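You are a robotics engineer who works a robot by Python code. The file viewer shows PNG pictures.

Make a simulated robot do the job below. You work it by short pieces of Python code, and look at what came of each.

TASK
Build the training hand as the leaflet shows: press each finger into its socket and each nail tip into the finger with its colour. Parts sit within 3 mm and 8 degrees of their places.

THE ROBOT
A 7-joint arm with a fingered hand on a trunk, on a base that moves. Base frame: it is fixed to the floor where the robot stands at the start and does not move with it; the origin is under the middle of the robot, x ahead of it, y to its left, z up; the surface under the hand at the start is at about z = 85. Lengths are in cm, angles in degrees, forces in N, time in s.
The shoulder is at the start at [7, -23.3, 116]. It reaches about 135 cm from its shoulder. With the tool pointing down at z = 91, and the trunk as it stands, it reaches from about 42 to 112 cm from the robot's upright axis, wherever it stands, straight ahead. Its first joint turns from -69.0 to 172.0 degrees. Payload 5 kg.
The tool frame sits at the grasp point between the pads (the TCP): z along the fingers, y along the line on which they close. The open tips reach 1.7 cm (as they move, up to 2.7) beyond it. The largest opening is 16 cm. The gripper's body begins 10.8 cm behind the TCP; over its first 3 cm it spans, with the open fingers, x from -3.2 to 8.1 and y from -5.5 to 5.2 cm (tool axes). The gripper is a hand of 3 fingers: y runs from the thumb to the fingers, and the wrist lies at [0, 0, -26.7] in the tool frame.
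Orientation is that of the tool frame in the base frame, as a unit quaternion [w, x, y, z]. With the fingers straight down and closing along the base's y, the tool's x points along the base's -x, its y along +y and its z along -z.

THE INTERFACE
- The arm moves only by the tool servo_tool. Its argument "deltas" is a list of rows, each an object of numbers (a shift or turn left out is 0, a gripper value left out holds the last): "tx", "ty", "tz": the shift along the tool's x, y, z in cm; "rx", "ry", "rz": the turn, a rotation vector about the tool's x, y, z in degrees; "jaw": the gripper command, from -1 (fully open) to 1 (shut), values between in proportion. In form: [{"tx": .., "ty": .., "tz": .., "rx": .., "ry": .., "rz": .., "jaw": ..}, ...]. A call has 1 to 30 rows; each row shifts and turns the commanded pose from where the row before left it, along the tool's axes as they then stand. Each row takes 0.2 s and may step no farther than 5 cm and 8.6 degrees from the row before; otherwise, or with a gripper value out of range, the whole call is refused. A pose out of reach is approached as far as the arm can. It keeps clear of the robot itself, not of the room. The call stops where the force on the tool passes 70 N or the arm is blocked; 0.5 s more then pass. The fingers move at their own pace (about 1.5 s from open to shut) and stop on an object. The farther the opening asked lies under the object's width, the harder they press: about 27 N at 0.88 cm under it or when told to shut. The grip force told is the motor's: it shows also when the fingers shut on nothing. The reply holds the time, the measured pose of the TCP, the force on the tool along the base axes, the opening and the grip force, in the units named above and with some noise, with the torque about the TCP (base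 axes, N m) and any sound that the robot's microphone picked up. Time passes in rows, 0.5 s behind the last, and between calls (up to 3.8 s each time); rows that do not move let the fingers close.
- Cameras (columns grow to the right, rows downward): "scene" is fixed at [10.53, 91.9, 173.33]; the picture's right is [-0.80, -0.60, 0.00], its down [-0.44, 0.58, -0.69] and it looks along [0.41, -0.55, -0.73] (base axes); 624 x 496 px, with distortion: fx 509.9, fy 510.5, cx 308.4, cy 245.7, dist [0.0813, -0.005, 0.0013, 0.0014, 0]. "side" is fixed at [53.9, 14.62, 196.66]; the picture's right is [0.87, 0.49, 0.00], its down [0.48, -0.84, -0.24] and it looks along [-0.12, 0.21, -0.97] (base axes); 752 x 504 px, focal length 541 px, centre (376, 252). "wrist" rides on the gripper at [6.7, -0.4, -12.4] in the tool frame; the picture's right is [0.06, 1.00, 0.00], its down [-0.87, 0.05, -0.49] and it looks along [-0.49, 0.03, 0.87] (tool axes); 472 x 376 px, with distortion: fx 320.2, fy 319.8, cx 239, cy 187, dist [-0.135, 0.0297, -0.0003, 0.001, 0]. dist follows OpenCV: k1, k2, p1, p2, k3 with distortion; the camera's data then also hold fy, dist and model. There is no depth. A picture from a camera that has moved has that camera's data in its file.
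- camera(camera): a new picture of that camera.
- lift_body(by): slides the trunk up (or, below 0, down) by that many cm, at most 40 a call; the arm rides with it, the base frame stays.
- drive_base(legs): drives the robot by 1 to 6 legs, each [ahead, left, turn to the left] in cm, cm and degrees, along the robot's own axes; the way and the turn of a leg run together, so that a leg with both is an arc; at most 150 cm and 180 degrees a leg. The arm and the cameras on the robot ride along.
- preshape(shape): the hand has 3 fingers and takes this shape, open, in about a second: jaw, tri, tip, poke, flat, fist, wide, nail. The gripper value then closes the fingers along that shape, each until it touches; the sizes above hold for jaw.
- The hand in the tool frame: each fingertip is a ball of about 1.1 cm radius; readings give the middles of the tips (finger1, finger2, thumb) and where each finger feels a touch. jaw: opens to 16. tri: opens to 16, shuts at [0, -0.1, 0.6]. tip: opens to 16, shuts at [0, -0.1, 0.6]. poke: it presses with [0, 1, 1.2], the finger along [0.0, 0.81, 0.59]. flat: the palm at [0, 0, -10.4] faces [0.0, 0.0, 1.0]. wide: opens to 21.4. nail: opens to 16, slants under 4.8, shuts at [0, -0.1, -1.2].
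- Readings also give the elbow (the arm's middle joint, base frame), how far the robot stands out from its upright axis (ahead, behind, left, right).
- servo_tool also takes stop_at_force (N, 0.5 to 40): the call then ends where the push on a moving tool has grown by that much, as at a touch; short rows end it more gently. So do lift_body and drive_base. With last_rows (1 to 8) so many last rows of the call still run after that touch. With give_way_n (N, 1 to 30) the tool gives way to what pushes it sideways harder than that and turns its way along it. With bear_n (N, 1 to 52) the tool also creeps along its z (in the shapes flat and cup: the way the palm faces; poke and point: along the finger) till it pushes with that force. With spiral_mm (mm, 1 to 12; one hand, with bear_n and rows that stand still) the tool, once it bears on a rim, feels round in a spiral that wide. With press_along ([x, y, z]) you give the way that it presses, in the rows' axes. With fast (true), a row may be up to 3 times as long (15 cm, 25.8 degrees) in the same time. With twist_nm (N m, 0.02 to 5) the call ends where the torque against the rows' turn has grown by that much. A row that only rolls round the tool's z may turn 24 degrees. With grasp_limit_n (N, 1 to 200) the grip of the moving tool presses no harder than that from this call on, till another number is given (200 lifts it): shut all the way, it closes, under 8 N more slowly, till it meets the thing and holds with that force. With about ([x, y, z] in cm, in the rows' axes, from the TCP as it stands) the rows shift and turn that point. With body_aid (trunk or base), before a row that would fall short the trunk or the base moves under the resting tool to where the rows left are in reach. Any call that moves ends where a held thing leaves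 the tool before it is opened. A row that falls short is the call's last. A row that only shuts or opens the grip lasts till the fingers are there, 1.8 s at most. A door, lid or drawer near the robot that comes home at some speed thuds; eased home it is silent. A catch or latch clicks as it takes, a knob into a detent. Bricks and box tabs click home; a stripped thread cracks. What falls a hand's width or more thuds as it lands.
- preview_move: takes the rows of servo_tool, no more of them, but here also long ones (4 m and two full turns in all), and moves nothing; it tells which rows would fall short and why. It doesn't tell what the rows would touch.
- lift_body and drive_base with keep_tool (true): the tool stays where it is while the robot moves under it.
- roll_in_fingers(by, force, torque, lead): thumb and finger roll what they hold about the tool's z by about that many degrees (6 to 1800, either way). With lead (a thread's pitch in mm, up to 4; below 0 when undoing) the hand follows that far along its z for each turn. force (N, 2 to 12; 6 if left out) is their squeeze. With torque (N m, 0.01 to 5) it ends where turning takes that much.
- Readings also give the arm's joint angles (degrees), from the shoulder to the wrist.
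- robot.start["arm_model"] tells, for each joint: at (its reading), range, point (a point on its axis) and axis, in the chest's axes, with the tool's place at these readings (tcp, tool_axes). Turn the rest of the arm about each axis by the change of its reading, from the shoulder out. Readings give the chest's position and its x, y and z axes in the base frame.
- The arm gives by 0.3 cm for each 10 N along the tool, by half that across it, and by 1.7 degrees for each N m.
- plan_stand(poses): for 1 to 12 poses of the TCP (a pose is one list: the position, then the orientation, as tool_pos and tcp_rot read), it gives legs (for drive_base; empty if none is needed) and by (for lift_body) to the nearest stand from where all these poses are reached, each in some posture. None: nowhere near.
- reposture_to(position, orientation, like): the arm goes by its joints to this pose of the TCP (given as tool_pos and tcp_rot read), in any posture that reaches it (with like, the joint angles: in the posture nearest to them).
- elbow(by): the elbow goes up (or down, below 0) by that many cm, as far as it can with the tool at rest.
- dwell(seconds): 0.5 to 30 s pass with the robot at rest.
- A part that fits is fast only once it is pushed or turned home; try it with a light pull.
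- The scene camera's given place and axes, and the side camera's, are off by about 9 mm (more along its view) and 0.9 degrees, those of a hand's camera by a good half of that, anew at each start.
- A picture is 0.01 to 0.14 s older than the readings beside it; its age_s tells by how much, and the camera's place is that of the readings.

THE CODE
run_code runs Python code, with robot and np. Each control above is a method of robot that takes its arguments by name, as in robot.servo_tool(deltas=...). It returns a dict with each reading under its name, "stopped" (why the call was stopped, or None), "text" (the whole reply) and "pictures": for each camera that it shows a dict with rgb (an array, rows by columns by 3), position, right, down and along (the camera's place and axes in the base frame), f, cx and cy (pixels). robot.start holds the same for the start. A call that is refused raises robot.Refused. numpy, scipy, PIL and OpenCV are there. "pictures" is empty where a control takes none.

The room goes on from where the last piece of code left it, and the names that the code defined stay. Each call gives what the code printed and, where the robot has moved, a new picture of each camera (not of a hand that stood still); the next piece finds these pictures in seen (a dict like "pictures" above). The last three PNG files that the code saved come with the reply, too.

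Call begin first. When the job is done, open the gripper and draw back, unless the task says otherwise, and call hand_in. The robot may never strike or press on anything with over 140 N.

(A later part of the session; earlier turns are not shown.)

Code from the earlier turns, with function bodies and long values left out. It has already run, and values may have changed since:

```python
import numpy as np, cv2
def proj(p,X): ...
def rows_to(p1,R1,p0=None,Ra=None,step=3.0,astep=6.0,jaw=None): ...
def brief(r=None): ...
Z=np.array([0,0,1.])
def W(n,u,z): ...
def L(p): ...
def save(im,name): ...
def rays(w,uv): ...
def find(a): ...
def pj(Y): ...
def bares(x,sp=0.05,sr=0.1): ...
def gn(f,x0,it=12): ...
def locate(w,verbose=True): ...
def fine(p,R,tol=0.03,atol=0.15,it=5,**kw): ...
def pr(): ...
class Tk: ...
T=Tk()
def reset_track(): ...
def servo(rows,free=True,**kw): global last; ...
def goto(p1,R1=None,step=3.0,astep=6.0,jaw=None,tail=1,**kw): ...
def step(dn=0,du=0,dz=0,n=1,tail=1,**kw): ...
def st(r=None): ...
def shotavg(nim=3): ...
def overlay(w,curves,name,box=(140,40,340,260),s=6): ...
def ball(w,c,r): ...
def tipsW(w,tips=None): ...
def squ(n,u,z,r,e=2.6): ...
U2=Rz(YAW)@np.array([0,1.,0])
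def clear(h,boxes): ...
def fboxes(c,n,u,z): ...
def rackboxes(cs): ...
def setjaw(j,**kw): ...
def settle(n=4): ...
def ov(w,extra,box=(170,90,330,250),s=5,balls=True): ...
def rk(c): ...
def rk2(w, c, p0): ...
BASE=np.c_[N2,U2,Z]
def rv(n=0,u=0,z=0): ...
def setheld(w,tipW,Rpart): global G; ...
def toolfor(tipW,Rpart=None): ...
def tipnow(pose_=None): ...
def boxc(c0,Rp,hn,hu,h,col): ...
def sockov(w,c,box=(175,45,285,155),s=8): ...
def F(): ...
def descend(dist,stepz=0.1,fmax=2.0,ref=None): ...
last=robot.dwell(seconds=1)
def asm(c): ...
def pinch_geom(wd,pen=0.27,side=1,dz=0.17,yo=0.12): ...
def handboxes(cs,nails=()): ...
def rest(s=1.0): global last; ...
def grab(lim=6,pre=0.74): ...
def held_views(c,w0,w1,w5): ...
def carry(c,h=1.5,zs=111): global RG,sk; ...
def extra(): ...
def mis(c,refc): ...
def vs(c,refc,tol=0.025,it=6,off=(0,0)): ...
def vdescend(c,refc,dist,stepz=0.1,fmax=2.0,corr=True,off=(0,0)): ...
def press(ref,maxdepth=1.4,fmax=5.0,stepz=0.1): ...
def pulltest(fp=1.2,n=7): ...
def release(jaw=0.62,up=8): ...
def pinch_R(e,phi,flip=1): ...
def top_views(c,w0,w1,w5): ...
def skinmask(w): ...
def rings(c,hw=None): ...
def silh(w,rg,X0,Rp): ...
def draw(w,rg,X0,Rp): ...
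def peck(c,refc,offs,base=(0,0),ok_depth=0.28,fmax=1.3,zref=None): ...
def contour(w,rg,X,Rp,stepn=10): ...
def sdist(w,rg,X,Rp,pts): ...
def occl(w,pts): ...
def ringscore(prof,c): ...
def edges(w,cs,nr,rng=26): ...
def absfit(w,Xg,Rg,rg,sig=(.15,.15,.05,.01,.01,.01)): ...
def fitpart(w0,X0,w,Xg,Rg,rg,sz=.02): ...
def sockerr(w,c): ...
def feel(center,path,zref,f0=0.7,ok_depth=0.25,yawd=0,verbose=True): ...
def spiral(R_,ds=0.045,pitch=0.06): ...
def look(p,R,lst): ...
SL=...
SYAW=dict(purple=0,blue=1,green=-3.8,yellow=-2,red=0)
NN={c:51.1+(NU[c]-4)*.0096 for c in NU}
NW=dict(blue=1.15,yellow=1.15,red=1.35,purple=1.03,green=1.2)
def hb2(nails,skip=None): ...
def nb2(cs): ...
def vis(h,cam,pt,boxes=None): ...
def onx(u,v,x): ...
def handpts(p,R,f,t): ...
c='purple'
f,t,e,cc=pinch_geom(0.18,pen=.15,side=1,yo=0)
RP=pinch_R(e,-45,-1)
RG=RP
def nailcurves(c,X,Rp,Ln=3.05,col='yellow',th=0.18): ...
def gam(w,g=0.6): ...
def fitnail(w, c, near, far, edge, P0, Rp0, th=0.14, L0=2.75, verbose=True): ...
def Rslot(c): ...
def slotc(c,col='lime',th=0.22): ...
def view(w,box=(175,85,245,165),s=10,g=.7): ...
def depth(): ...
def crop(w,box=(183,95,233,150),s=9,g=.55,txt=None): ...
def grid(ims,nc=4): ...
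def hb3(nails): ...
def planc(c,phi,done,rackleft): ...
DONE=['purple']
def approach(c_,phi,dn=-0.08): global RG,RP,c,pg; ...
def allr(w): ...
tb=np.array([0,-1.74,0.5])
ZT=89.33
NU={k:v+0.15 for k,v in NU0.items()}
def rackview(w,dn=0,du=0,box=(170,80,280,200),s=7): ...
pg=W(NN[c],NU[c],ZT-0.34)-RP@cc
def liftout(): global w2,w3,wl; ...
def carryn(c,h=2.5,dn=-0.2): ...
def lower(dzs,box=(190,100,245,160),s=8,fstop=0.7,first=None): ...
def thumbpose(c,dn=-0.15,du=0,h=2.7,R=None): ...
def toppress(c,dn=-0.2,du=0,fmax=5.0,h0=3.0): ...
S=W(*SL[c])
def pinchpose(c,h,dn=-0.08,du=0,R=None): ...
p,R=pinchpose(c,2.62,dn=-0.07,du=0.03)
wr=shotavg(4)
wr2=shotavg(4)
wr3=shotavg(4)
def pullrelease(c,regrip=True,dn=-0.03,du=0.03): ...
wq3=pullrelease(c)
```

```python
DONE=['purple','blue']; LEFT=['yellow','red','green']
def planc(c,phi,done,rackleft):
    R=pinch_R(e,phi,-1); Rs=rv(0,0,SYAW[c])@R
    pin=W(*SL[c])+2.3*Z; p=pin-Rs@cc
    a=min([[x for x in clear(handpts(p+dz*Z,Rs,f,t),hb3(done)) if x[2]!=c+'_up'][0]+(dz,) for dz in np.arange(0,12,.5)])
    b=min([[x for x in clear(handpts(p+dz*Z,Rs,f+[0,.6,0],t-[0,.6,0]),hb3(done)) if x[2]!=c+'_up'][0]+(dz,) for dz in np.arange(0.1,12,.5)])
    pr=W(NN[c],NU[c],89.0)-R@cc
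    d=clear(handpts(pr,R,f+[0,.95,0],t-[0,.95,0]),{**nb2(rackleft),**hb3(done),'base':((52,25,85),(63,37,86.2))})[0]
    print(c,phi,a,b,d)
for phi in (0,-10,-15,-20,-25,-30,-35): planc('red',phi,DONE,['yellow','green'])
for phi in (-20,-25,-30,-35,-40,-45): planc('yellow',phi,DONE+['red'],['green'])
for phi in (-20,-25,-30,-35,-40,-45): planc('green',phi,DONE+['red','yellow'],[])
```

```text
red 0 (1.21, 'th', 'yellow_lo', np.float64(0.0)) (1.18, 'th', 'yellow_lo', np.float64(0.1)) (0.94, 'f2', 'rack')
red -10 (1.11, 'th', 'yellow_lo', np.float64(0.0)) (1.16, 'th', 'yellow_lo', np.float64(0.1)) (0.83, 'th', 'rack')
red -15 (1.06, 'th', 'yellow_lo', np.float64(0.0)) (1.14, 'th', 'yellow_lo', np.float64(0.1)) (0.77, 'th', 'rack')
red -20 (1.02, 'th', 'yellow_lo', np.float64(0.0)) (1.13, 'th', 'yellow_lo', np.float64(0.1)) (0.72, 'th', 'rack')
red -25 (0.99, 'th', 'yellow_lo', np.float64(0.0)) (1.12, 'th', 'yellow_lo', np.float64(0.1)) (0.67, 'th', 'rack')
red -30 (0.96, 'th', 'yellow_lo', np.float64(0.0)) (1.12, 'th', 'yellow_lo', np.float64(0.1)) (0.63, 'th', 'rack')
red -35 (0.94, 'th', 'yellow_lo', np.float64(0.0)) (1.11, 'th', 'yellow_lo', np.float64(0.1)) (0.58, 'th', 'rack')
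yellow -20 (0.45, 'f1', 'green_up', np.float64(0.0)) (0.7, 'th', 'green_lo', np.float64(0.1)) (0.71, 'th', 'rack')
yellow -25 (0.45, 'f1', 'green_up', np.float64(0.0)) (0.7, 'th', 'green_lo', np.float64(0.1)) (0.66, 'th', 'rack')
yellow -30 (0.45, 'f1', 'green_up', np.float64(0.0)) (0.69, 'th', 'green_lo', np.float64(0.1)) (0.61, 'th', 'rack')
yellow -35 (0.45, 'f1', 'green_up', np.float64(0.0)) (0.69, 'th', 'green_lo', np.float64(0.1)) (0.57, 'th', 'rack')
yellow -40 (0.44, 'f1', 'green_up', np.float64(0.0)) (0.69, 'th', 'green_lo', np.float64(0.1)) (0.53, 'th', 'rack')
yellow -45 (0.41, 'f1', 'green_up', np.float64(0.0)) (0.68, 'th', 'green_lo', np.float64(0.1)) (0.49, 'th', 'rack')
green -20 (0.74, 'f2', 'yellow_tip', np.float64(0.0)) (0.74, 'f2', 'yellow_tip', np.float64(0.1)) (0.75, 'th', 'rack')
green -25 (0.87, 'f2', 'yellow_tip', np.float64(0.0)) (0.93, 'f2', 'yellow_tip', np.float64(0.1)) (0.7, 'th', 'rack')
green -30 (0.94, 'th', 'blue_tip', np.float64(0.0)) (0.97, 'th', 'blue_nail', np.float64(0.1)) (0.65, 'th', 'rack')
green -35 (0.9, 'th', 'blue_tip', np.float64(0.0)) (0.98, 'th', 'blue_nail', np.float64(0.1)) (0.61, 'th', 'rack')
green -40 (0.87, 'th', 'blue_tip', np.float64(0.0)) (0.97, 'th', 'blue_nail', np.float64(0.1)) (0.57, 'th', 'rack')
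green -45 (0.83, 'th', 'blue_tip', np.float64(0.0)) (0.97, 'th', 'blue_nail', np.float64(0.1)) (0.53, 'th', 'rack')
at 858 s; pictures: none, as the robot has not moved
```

```python
camt=wq3['tool'][1].T@(wq3['position']-wq3['tool'][0]); print(camt)
def sight(c,R,done,h=2.8,lift=0.2):
    S=W(*SL[c]); p=S+(h+lift)*Z-R@cc; cam=p+R@camt; hp=handpts(p,R,f,t); out=[]
    for sg in (1,-1):
        X=S+U2*sg*NW[c]/2+lift*Z; seg=L(X+np.linspace(0.02,0.8,200)[:,None]*(cam-X))
        dh=min((np.linalg.norm(seg[:,None]-P_[None],axis=2)-r[None]).min() for nm,(P_,r) in hp.items() if nm!='body')
        db=min((np.linalg.norm(np.maximum(0,np.maximum(np.array(lo)-seg,seg-np.array(hi))),axis=1).min(),k) for k,(lo,hi) in hb3(done).items() if not k.startswith(c))
        out.append((round(dh,2),round(db[0],2),db[1]))
    return L(cam-S),out
for flip,phis in ((-1,(10,5,0,-5,-10,-30)),(1,(0,10,20,30,40))):
    for phi in phis: print('red',flip,phi,sight('red',pinch_R(e,phi,flip),DONE))
for flip,phis in ((-1,(0,-10,-15,-20,-30)),(1,(20,30))):
    for phi in phis: print('yellow',flip,phi,sight('yellow',pinch_R(e,phi,flip),DONE+['red']))
for phi in (-10,-20,-30,-35): print('green',phi,sight('green',rv(0,0,-3.8)@pinch_R(e,phi,-1),DONE+['red','yellow']))
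```

```text
[  6.56  -0.24 -12.28]
red -1 10 (array([ 2.83,  1.96, 16.6 ]), [(np.float64(0.05), np.float64(1.12), 'yellow_up'), (np.float64(-0.43), np.float64(1.97), 'yellow_up')])
red -1 5 (array([ 2.85,  3.14, 16.38]), [(np.float64(0.22), np.float64(0.68), 'yellow_up'), (np.float64(-0.48), np.float64(1.51), 'yellow_up')])
red -1 0 (array([ 2.86,  4.29, 16.05]), [(np.float64(0.4), np.float64(0.24), 'yellow_up'), (np.float64(-0.44), np.float64(1.05), 'yellow_up')])
red -1 -5 (array([ 2.87,  5.41, 15.63]), [(np.float64(0.58), np.float64(0.0), 'yellow_up'), (np.float64(-0.34), np.float64(0.59), 'yellow_up')])
red -1 -10 (array([ 2.88,  6.49, 15.1 ]), [(np.float64(0.75), np.float64(0.0), 'yellow_lo'), (np.float64(-0.19), np.float64(0.12), 'yellow_up')])
red -1 -30 (array([ 2.91, 10.24, 12.15]), [(np.float64(1.38), np.float64(0.0), 'green_lo'), (np.float64(0.5), np.float64(0.0), 'green_up')])
red 1 0 (array([-2.86, -4.29, 16.05]), [(np.float64(-0.44), np.float64(1.67), 'yellow_lo'), (np.float64(0.4), np.float64(2.88), 'palm2')])
red 1 10 (array([-2.88, -6.49, 15.1 ]), [(np.float64(-0.19), np.float64(1.72), 'yellow_lo'), (np.float64(0.75), np.float64(2.92), 'palm2')])
red 1 20 (array([-2.9 , -8.49, 13.79]), [(np.float64(0.15), np.float64(1.76), 'yellow_lo'), (np.float64(1.08), np.float64(2.94), 'palm2')])
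red 1 30 (array([ -2.91, -10.24,  12.15]), [(np.float64(0.5), np.float64(1.77), 'palm2'), (np.float64(1.38), np.float64(2.97), 'palm2')])
red 1 40 (array([ -2.93, -11.67,  10.22]), [(np.float64(0.85), np.float64(1.78), 'palm2'), (np.float64(1.63), np.float64(2.98), 'palm2')])
yellow -1 0 (array([ 2.86,  4.29, 16.05]), [(np.float64(0.33), np.float64(0.26), 'green_up'), (np.float64(-0.41), np.float64(1.2), 'green_up')])
yellow -1 -10 (array([ 2.88,  6.49, 15.1 ]), [(np.float64(0.68), np.float64(0.0), 'green_up'), (np.float64(-0.13), np.float64(0.77), 'green_up')])
yellow -1 -15 (array([ 2.89,  7.52, 14.49]), [(np.float64(0.85), np.float64(0.0), 'green_up'), (np.float64(0.04), np.float64(0.55), 'green_up')])
yellow -1 -20 (array([ 2.9 ,  8.49, 13.79]), [(np.float64(1.01), np.float64(0.0), 'green_up'), (np.float64(0.21), np.float64(0.33), 'green_up')])
yellow -1 -30 (array([ 2.91, 10.24, 12.15]), [(np.float64(1.31), np.float64(0.0), 'green_up'), (np.float64(0.57), np.float64(0.0), 'green_up')])
yellow 1 20 (array([-2.9 , -8.49, 13.79]), [(np.float64(0.21), np.float64(1.01), 'green_lo'), (np.float64(1.01), np.float64(2.13), 'green_lo')])
yellow 1 30 (array([ -2.91, -10.24,  12.15]), [(np.float64(0.57), np.float64(1.04), 'green_lo'), (np.float64(1.31), np.float64(2.17), 'green_lo')])
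green -10 (array([ 3.3 ,  6.29, 15.1 ]), [(np.float64(0.71), np.float64(0.59), 'blue_nail'), (np.float64(-0.17), np.float64(1.05), 'yellow_up')])
green -20 (array([ 3.45,  8.28, 13.79]), [(np.float64(1.04), np.float64(0.38), 'blue_nail'), (np.float64(0.18), np.float64(1.08), 'yellow_up')])
green -30 (array([ 3.59, 10.02, 12.15]), [(np.float64(1.34), np.float64(0.22), 'blue_nail'), (np.float64(0.54), np.float64(0.91), 'blue_tip')])
green -35 (array([ 3.64, 10.78, 11.22]), [(np.float64(1.47), np.float64(0.19), 'blue_nail'), (np.float64(0.71), np.float64(0.74), 'blue_tip')])
at 858 s; pictures: none, as the robot has not moved
```

```python
def approach(c_,phi,dn=0.0):
    global c,RP,pg,RG
    c=c_; RP=pinch_R(e,phi,-1); RG=RP
    pg=W(NN[c]+dn,NU[c],ZT-0.33)-RP@cc
    boxes={**nb2([k for k in LEFT if k!=c]),**hb3(DONE),'base':((52,25,85),(63,37,86.2))}
    mc=min(clear(handpts(pg+dz*Z,RP,f+[0,.95,0],t-[0,.95,0]),boxes)[0]+(dz,) for dz in np.arange(0,25,1.)); print(mc); assert mc[0]>0.4
    n0,u0,z0=L(T.p); n1,u1,_=L(pg)
    path=[(W(n0,u0,114),T.R),(W(n1,u1,114),RP),(pg+4*Z,RP),(pg,RP),(W(n1,u1,114),RP),(W(SL[c][0],SL[c][1],114),RP),(W(*SL[c])+2.2*Z-RP@cc,RP)]
    rows=[];pp,RR=T.p,T.R
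    for a,b in path:
        rows+=rows_to(a,b,pp,RR,step=12,astep=20); pp,RR=a,b
    txt=robot.preview_move(deltas=rows)['text']; print(txt.split('\n')[0])
    if 'every row is in reach' not in txt: print(txt); return False
    goto(*path[0]); goto(*path[1],jaw=0.85); goto(*path[2],step=2.0)
    settle(4); goto(pg+1.2*Z,RP,step=0.8); rest(0.8); st(); brief()
    return True
if approach('red',0):
    wa=shotavg(5); save(rackview(wa,box=(185,100,295,210)),'a.png')
```

```text
(0.94, 'f2', 'rack', np.float64(0.0))
every row is in reach
track off [0.08 0.1  0.35]
cmd [50.45  3.59 90.66] nuz [50.41  3.48 90.64] rot [-0.02  0.08 -0.19] F [-0.06  0.01  0.21] T [0.03 0.   0.01] open 1.13 ff 0.1 [[1.45, 1.6, 0.65], [-1.61, 1.73, 0.59], [-0.02, -1.75, 0.53]] []
t 869.4 pos [48.82 13.03 90.64] yaw/pitch/roll [-124.07   -3.1     3.2 ] F [0.3, 0.1, 0.0] T [0.03, 0.01, 0.01] open 1.13 ff 0.1 J [113.6, 56.0, -127.3, 130.9, -67.2, -5.6, -154.6]
at 869 s; pictures: scene, wrist, side, a.png
```

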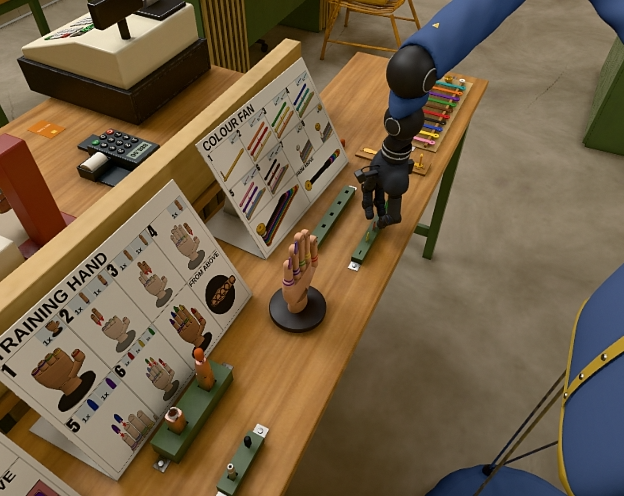

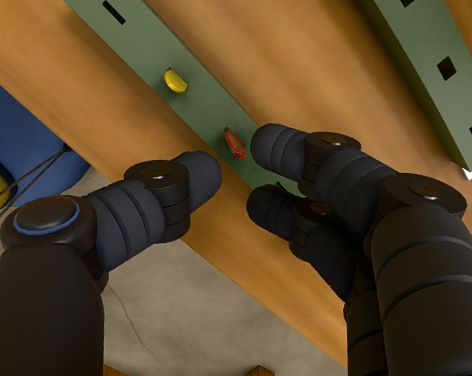

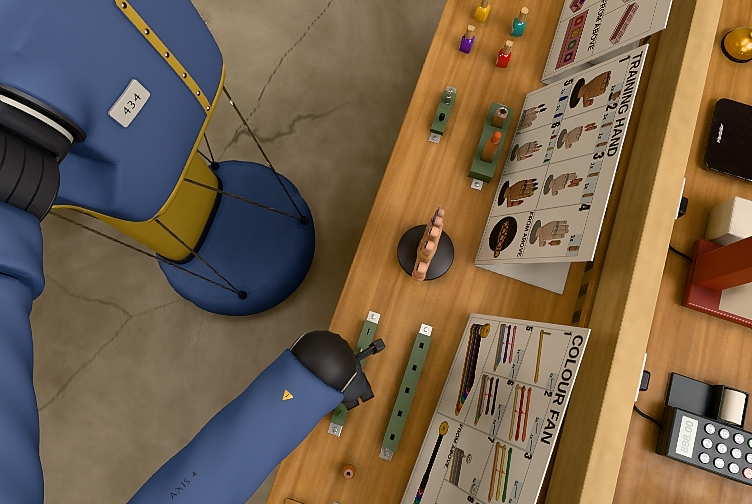

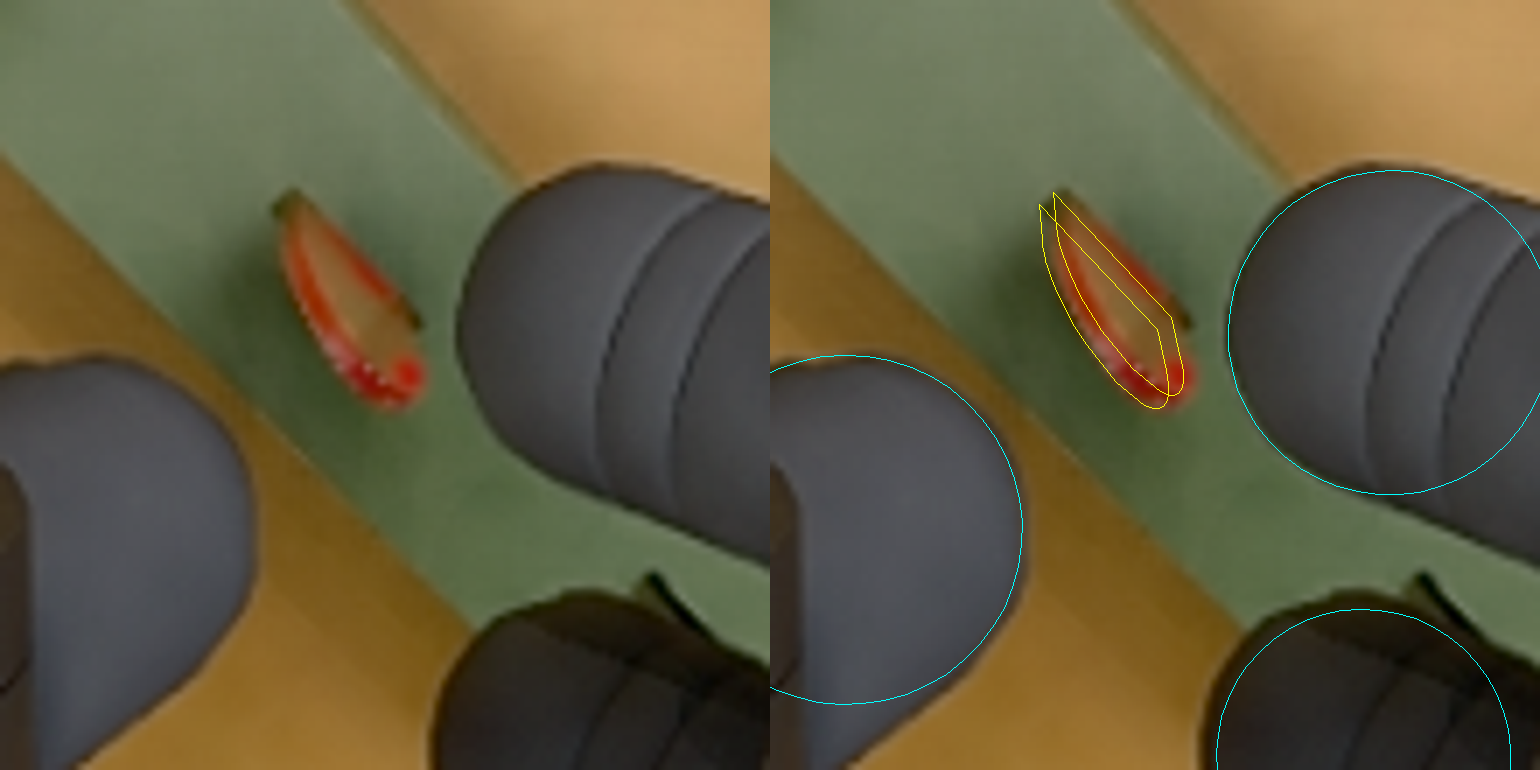

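```python
NN['red']+=0.06; NU['red']-=0.07
pg=W(NN[c],NU[c],ZT-0.33)-RP@cc
settle(4); goto(pg+0.5*Z,RP,step=.35); goto(pg,RP,step=.25); rest(1); st()
w0=shotavg(5); save(rackview(w0,box=(185,110,295,220)),'a.png')
```

```text
cmd [50.53  3.55 89.45] nuz [50.48  3.56 89.37] rot [-0.   -0.4  -0.03] F [0.02 0.16 0.11] T [-0.   -0.02 -0.02] open 1.13 ff 0.0 [[1.45, 1.6, 0.65], [-1.61, 1.73, 0.59], [-0.02, -1.75, 0.53]] []
at 874 s; pictures: scene, wrist, side, a.png
```

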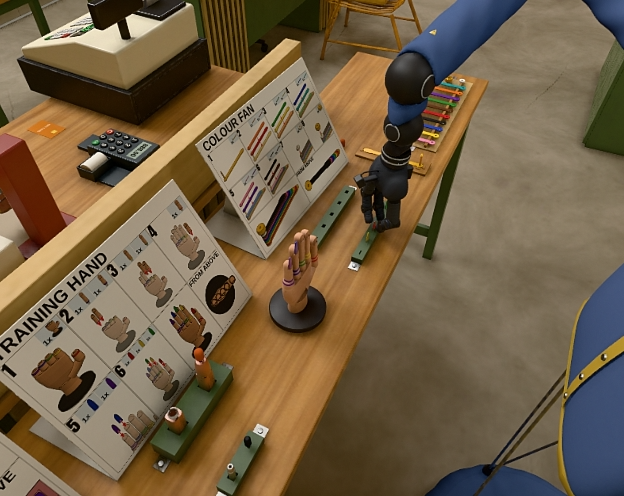

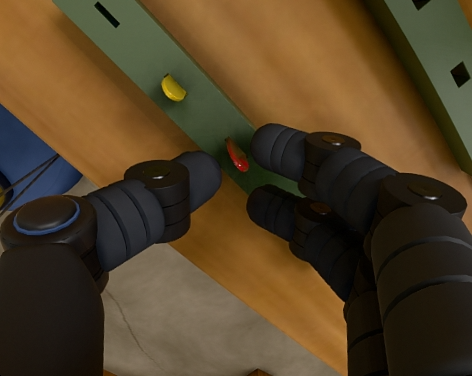

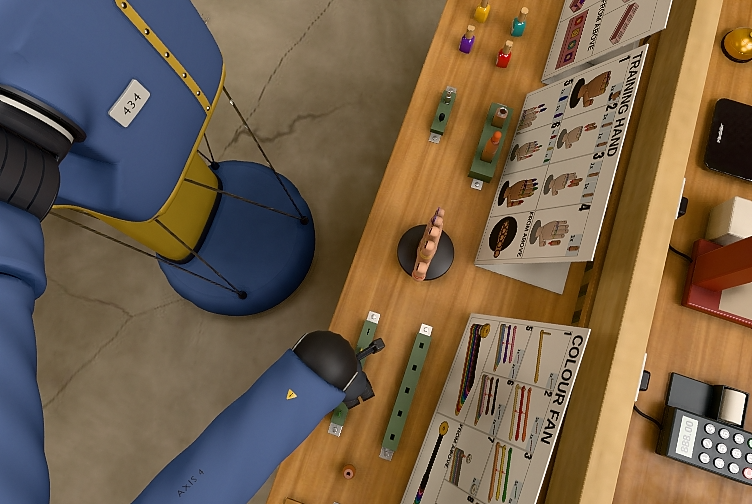

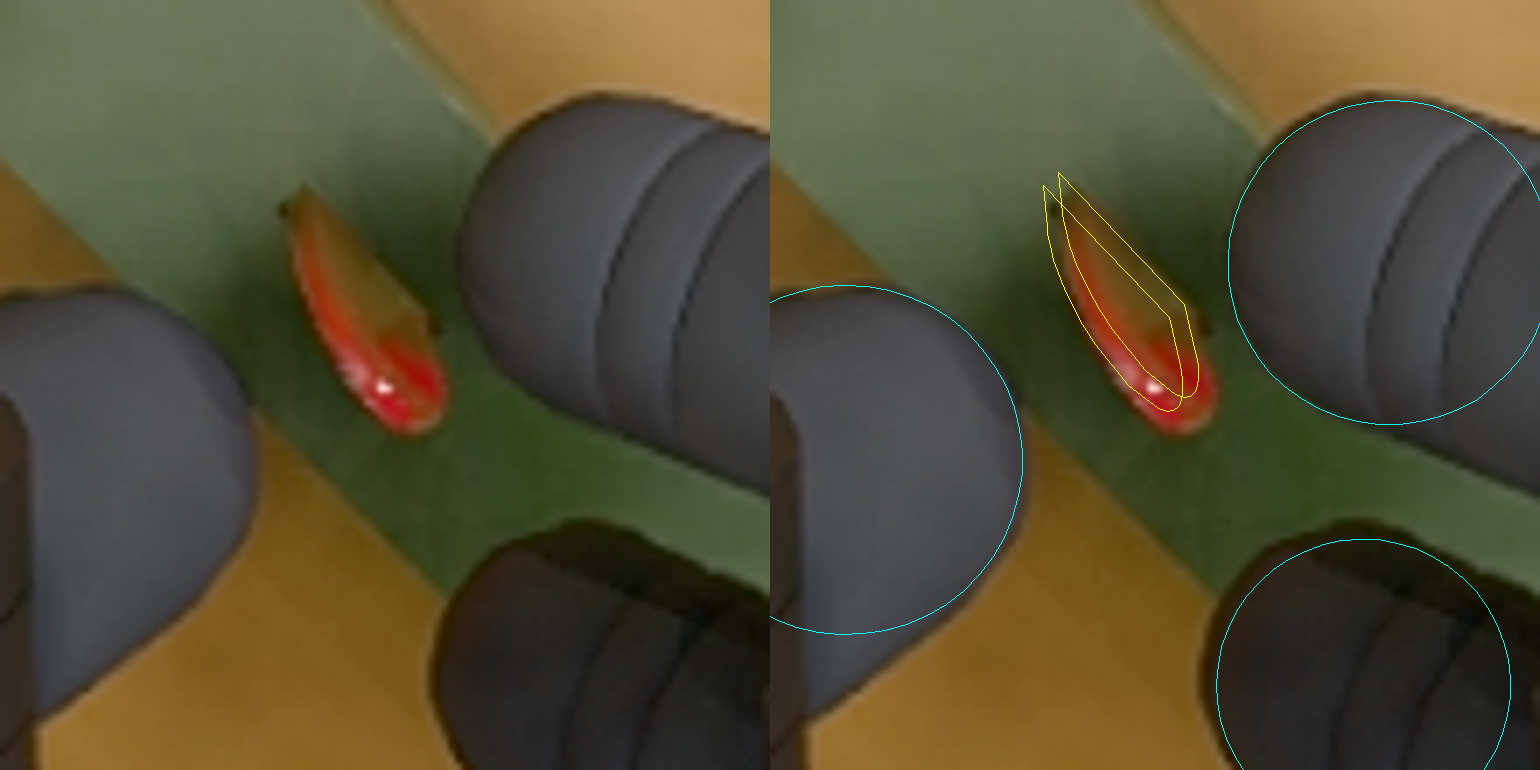

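```python
NU['red']-=0.13
step(du=-0.13,dz=0.04,tail=3); rest(1); st()
w0=shotavg(5); save(rackview(w0,box=(185,110,295,220)),'a.png')
```

```text
cmd [50.52  3.43 89.5 ] nuz [50.42  3.48 89.56] rot [-0.   -0.4  -0.03] F [ 0.03  0.38 -0.12] T [-0.01  0.   -0.01] open 1.13 ff 0.1 [[1.45, 1.6, 0.65], [-1.61, 1.73, 0.59], [-0.02, -1.75, 0.53]] []
at 876 s; pictures: scene, wrist, side, a.png
```

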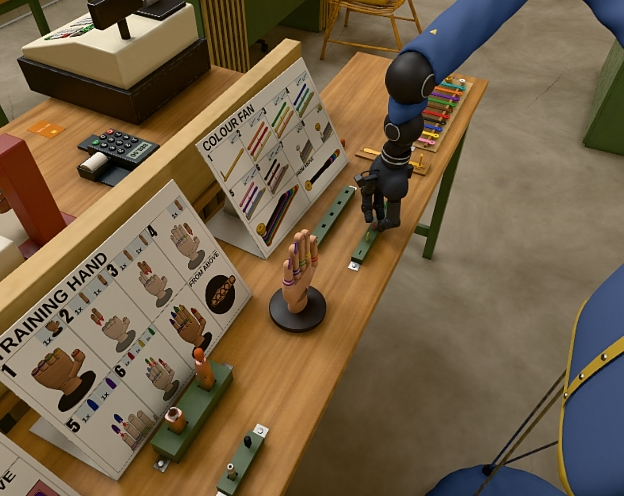

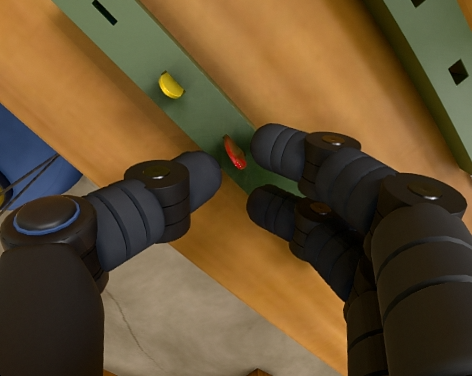

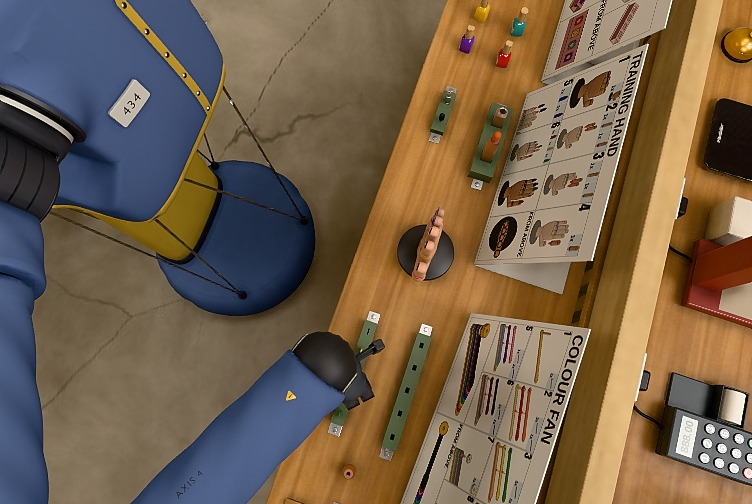

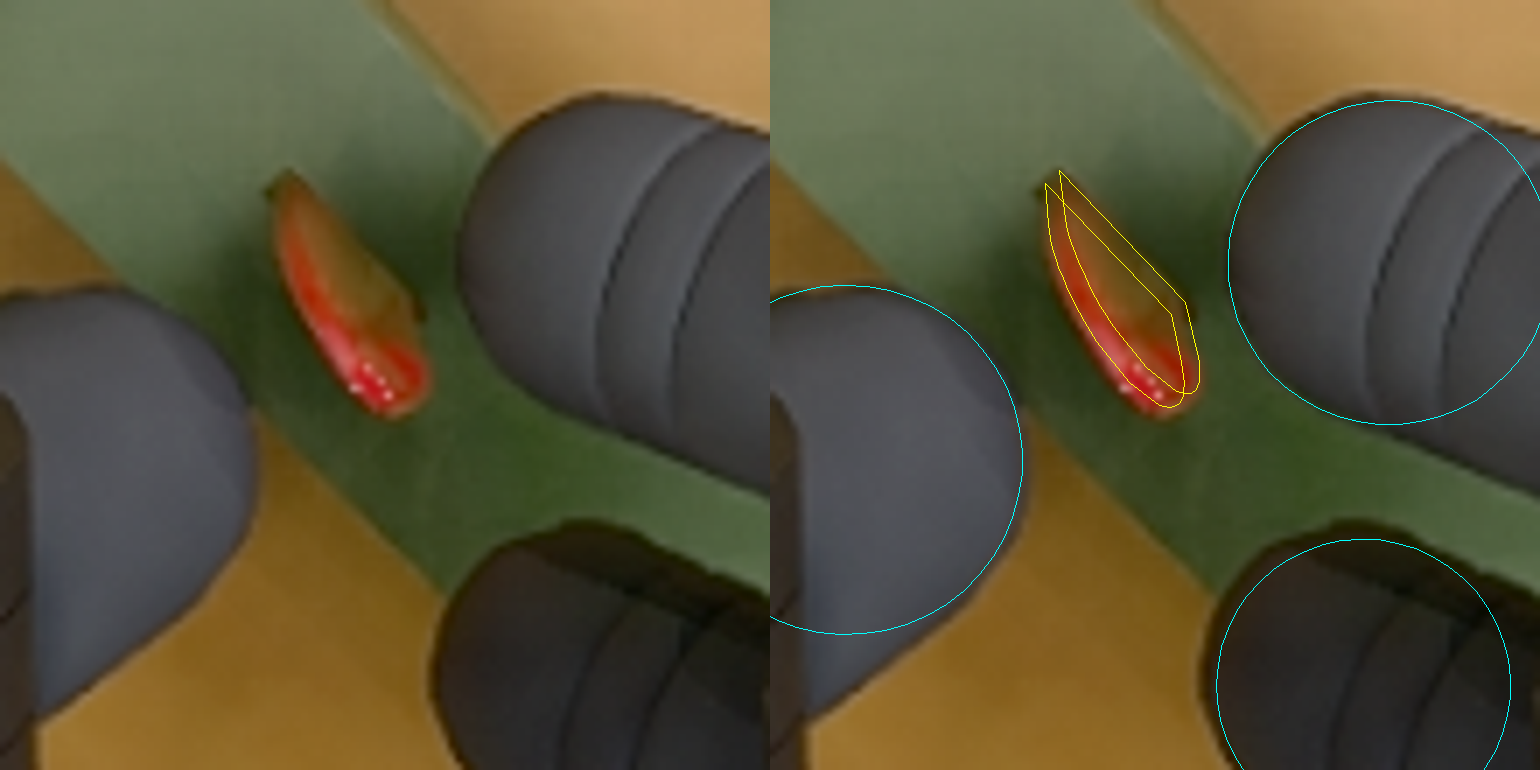

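```python
servo([{'jaw':.93},{},{}],grasp_limit_n=4,free=False)
servo([{'jaw':1},{},{},{}],grasp_limit_n=4,free=False); rest(1.0); st(); print(extra())
w1=shotavg(4)
setheld(w1,W(NN[c],NU[c],ZT-3.12),BASE)
ims=[ov(gam(w1),[],box=(205,115,265,185),s=8,balls=False)]
for dz in (0.25,0.35,0.6):
    step(dz=dz,n=3,tail=3); print(F(),last['finger_force'],extra())
    ims.append(ov(gam(shotavg(3)),[],box=(205,115,265,185),s=8,balls=False))
save(np.hstack(ims),'a.png'); st()
```

```text
cmd [50.52  3.43 89.5 ] nuz [50.43  3.48 89.56] rot [-0.   -0.4  -0.03] F [ 0.06 -0.16 -0.21] T [ 0.    0.01 -0.01] open 0.01 ff 3.9 [[1.5, 0.74, 0.62], [-1.53, 0.58, 0.49], [-0.03, -0.77, 0.43]] ['touch: [[0.9, 0.05, 0.55], -, [0.16, 0.07, 0.53]]']
[]
[-0.22  0.27 -0.03] 4.1 []
[-0.57 -0.22  0.4 ] 4.0 []
[-0.09  0.16  0.01] 4.1 []
cmd [50.51  3.44 90.7 ] nuz [50.36  3.47 90.79] rot [-0.   -0.4  -0.03] F [-0.09  0.16  0.01] T [0.04 0.03 0.  ] open 0.01 ff 4.1 [[1.5, 0.74, 0.62], [-1.53, 0.58, 0.49], [-0.03, -0.77, 0.43]] ['touch: [[0.86, 0.14, 0.48], -, [0.19, -0.12, 0.53]]']
at 884 s; pictures: scene, wrist, side, a.png
```

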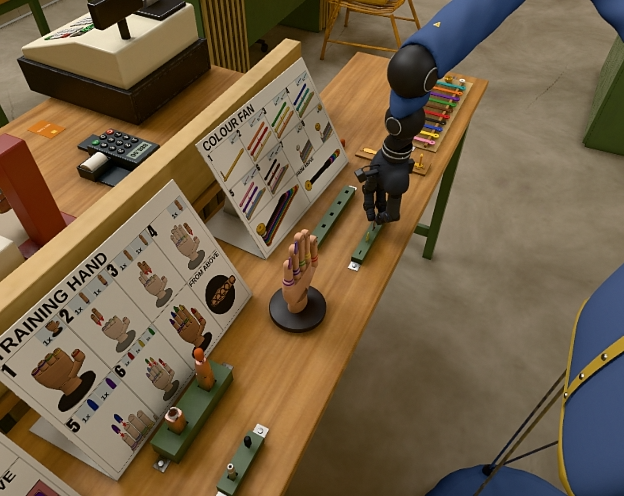

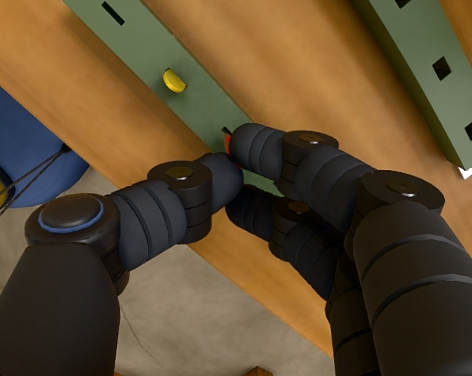

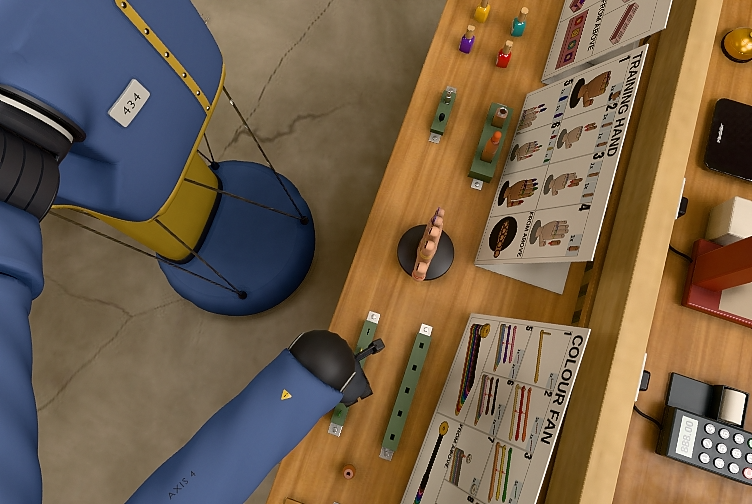

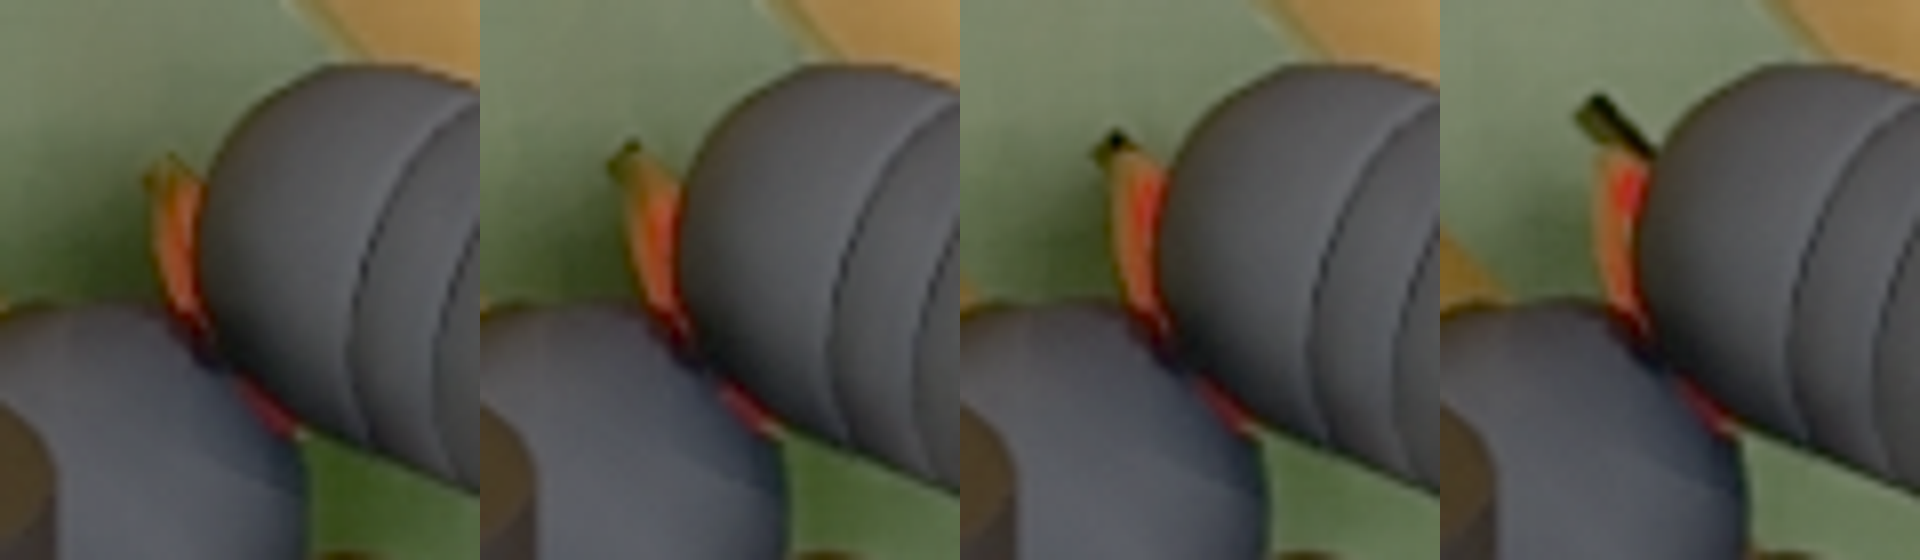

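```python
step(dz=1.5,n=4,tail=2); step(dz=3,n=4,tail=2); rest(1.5); w3=shotavg(8); st()
Xn,Rn=tipnow(w3['tool'])
save(np.hstack([ov(gam(w3),[],box=(210,120,260,180),s=14,balls=False),ov(gam(w3),nailcurves(c,Xn,Rn,Ln=3.12,th=.14),box=(210,120,260,180),s=14)]),'a.png')
print(proj(w3,Xn+np.array([[0,NW[c]/2,0],[0,NW[c]/2,1.4]])@Rn.T))
```

```text
cmd [50.5   3.44 95.2 ] nuz [50.35  3.44 95.16] rot [-0.17  0.15 -0.04] F [-0.1   0.27  0.02] T [0.02 0.02 0.01] open 0.01 ff 3.9 [[1.5, 0.74, 0.62], [-1.53, 0.58, 0.49], [-0.03, -0.77, 0.43]] ['touch: [[0.81, 0.15, 0.51], -, [0.25, -0.15, 0.44]]']
[[224.57 131.57]
 [225.34 139.86]]
at 888 s; pictures: scene, wrist, side, a.png
```

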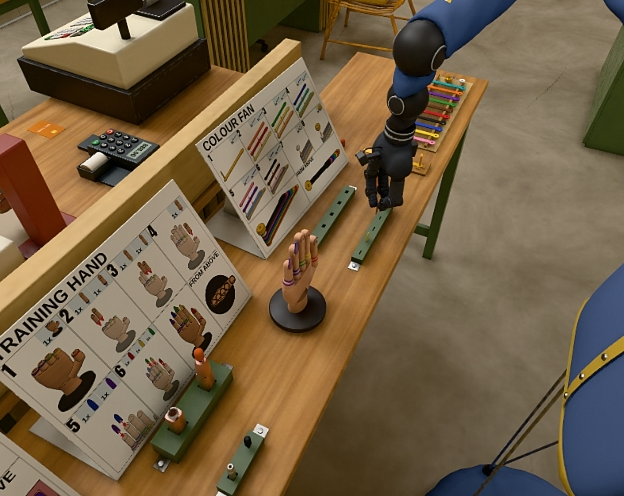

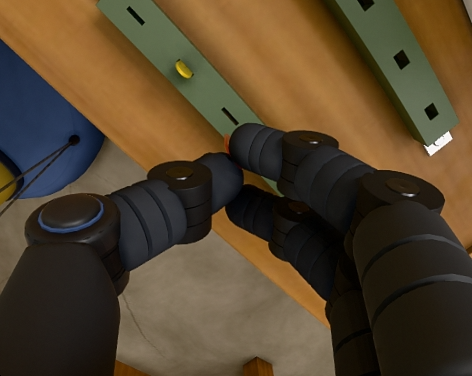

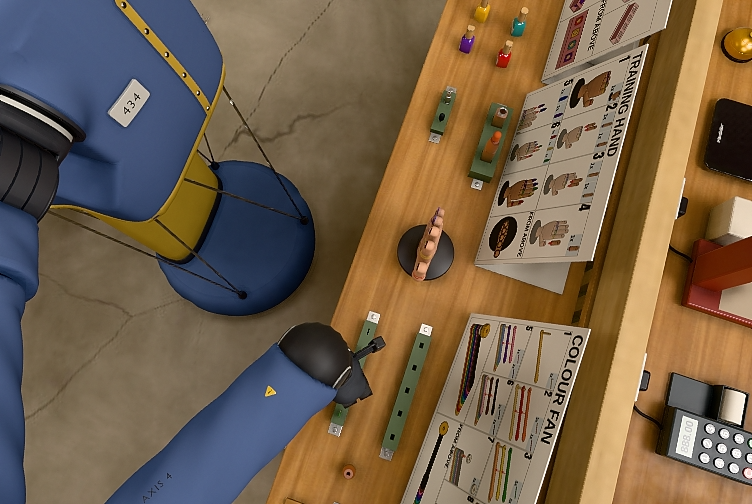

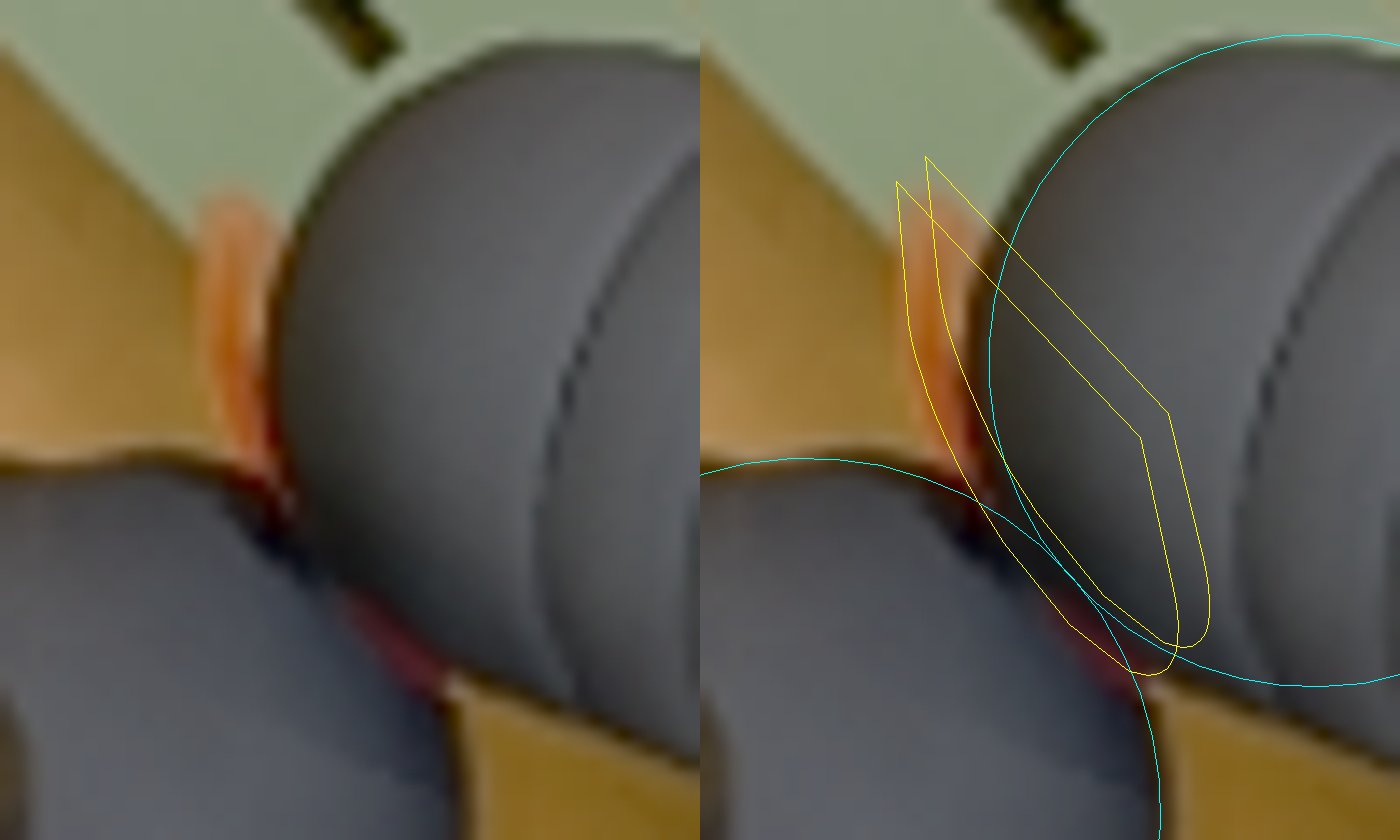

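```python
carryn(c,h=1.9); settle(4); rest(.8); st(); brief()
wA=shotavg(6); save(view(wA,box=(190,90,270,180)),'a.png')
```

```text
1.5 [(1.23, 'th', 'yellow_lo'), (1.25, 'f1', 'yellow_lo'), (1.25, 'f1', 'yellow_up')]
0 [(0.48, 'f1', 'red_up'), (0.82, 'th', 'red_up'), (1.1, 'f2', 'red_up')]
-0.3 [(0.18, 'f1', 'red_up'), (0.6, 'th', 'red_up'), (0.93, 'f2', 'red_up')]
-0.55 [(-0.07, 'f1', 'red_up'), (0.44, 'th', 'red_up'), (0.81, 'f2', 'red_up')]
every row is in reach (1.36, 'f1', 'yellow_up')
cmd [ 55.78  24.85 104.74] nuz [ 55.73  24.88 104.76] rot [ 0.15 -0.11 -0.02] F [ 0.25 -0.08 -0.15] T [-0.02  0.04  0.02] open 0.01 ff 4.3 [[1.5, 0.74, 0.62], [-1.53, 0.58, 0.49], [-0.03, -0.77, 0.43]] ['touch: [[0.92, 0.07, 0.49], -, [0.33, 0.0, 0.5]]']
cmd [ 55.79  24.87 104.76] nuz [ 55.85  24.96 104.91] rot [-0.22 -0.1   0.22] F [-0.18 -0.13  0.35] T [ 0.03 -0.03 -0.01] open 0.01 ff 4.6 [[1.5, 0.74, 0.62], [-1.53, 0.58, 0.49], [-0.03, -0.77, 0.43]] ['touch: [[0.9, 0.05, 0.56], -, [0.26, 0.1, 0.51]]']
t 903.4 pos [ 50.06  35.16 104.91] yaw/pitch/roll [-123.65   -3.08    3.47] F [-0.7, -0.4, -0.1] T [0.03, -0.02, -0.01] open 0.01 ff 4.6 J [123.3, 30.7, -119.2, 125.7, -65.4, 11.8, -133.8]
at 903 s; pictures: scene, wrist, side, a.png
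```

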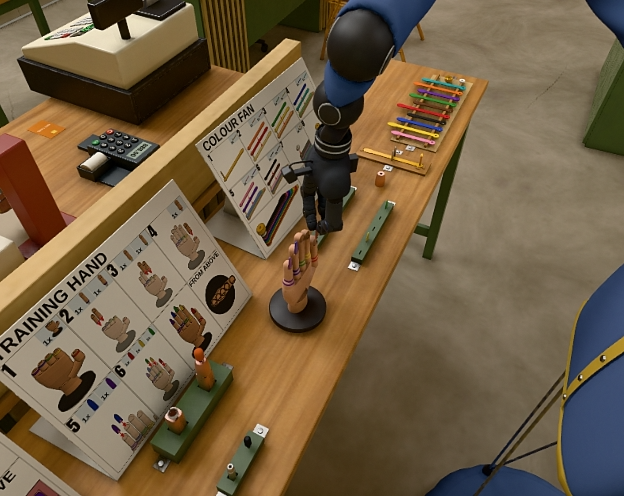

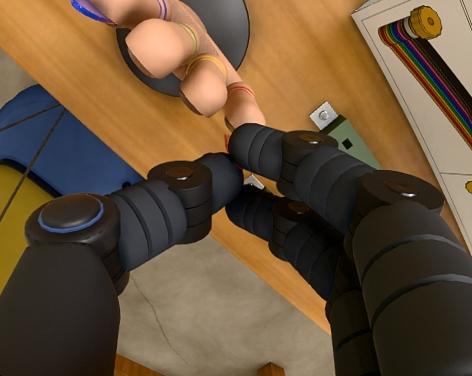

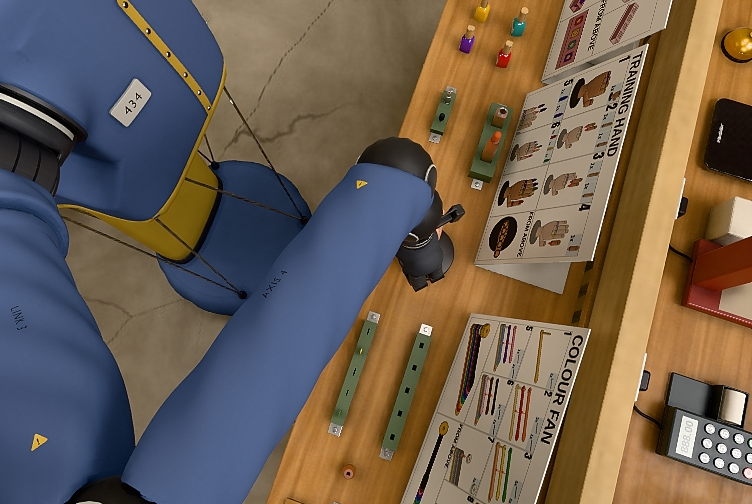

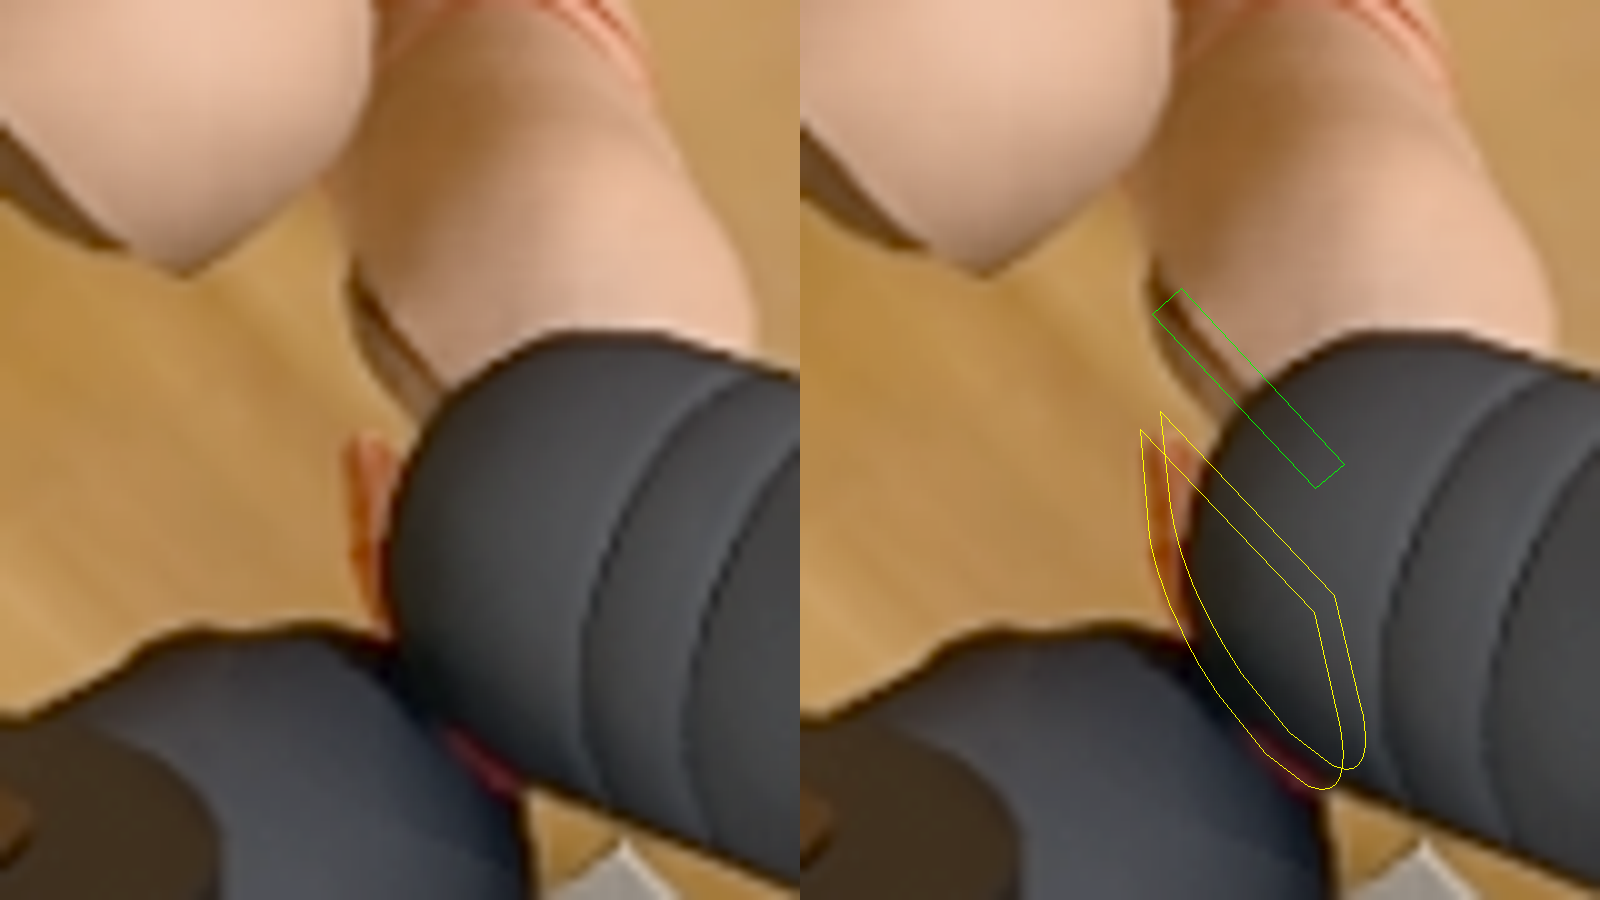

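```python
goto(*toolfor(W(*SL[c])+W(-0.17,0.07,1.0),Rslot(c)),step=0.3,stop_at_force=2,tail=3); print(F())
goto(*toolfor(W(*SL[c])+W(-0.06,0.07,0.45),Rslot(c)),step=0.2,stop_at_force=2); rest(.7); st(); wC=shotavg(8)
save(view(wC,box=(205,105,255,165),s=15),'b.png')
```

```text
[ 0.1  -0.11  0.11]
cmd [ 55.94  24.9  103.3 ] nuz [ 56.07  24.77 103.38] rot [-0.22 -0.1   0.06] F [-0.15  0.1  -0.13] T [ 0.03  0.   -0.02] open 0.01 ff 4.4 [[1.5, 0.74, 0.62], [-1.53, 0.58, 0.49], [-0.03, -0.77, 0.43]] ['touch: [[0.98, 0.07, 0.51], -, [0.28, 0.0, 0.42]]']
at 907 s; pictures: scene, wrist, side, b.png
```

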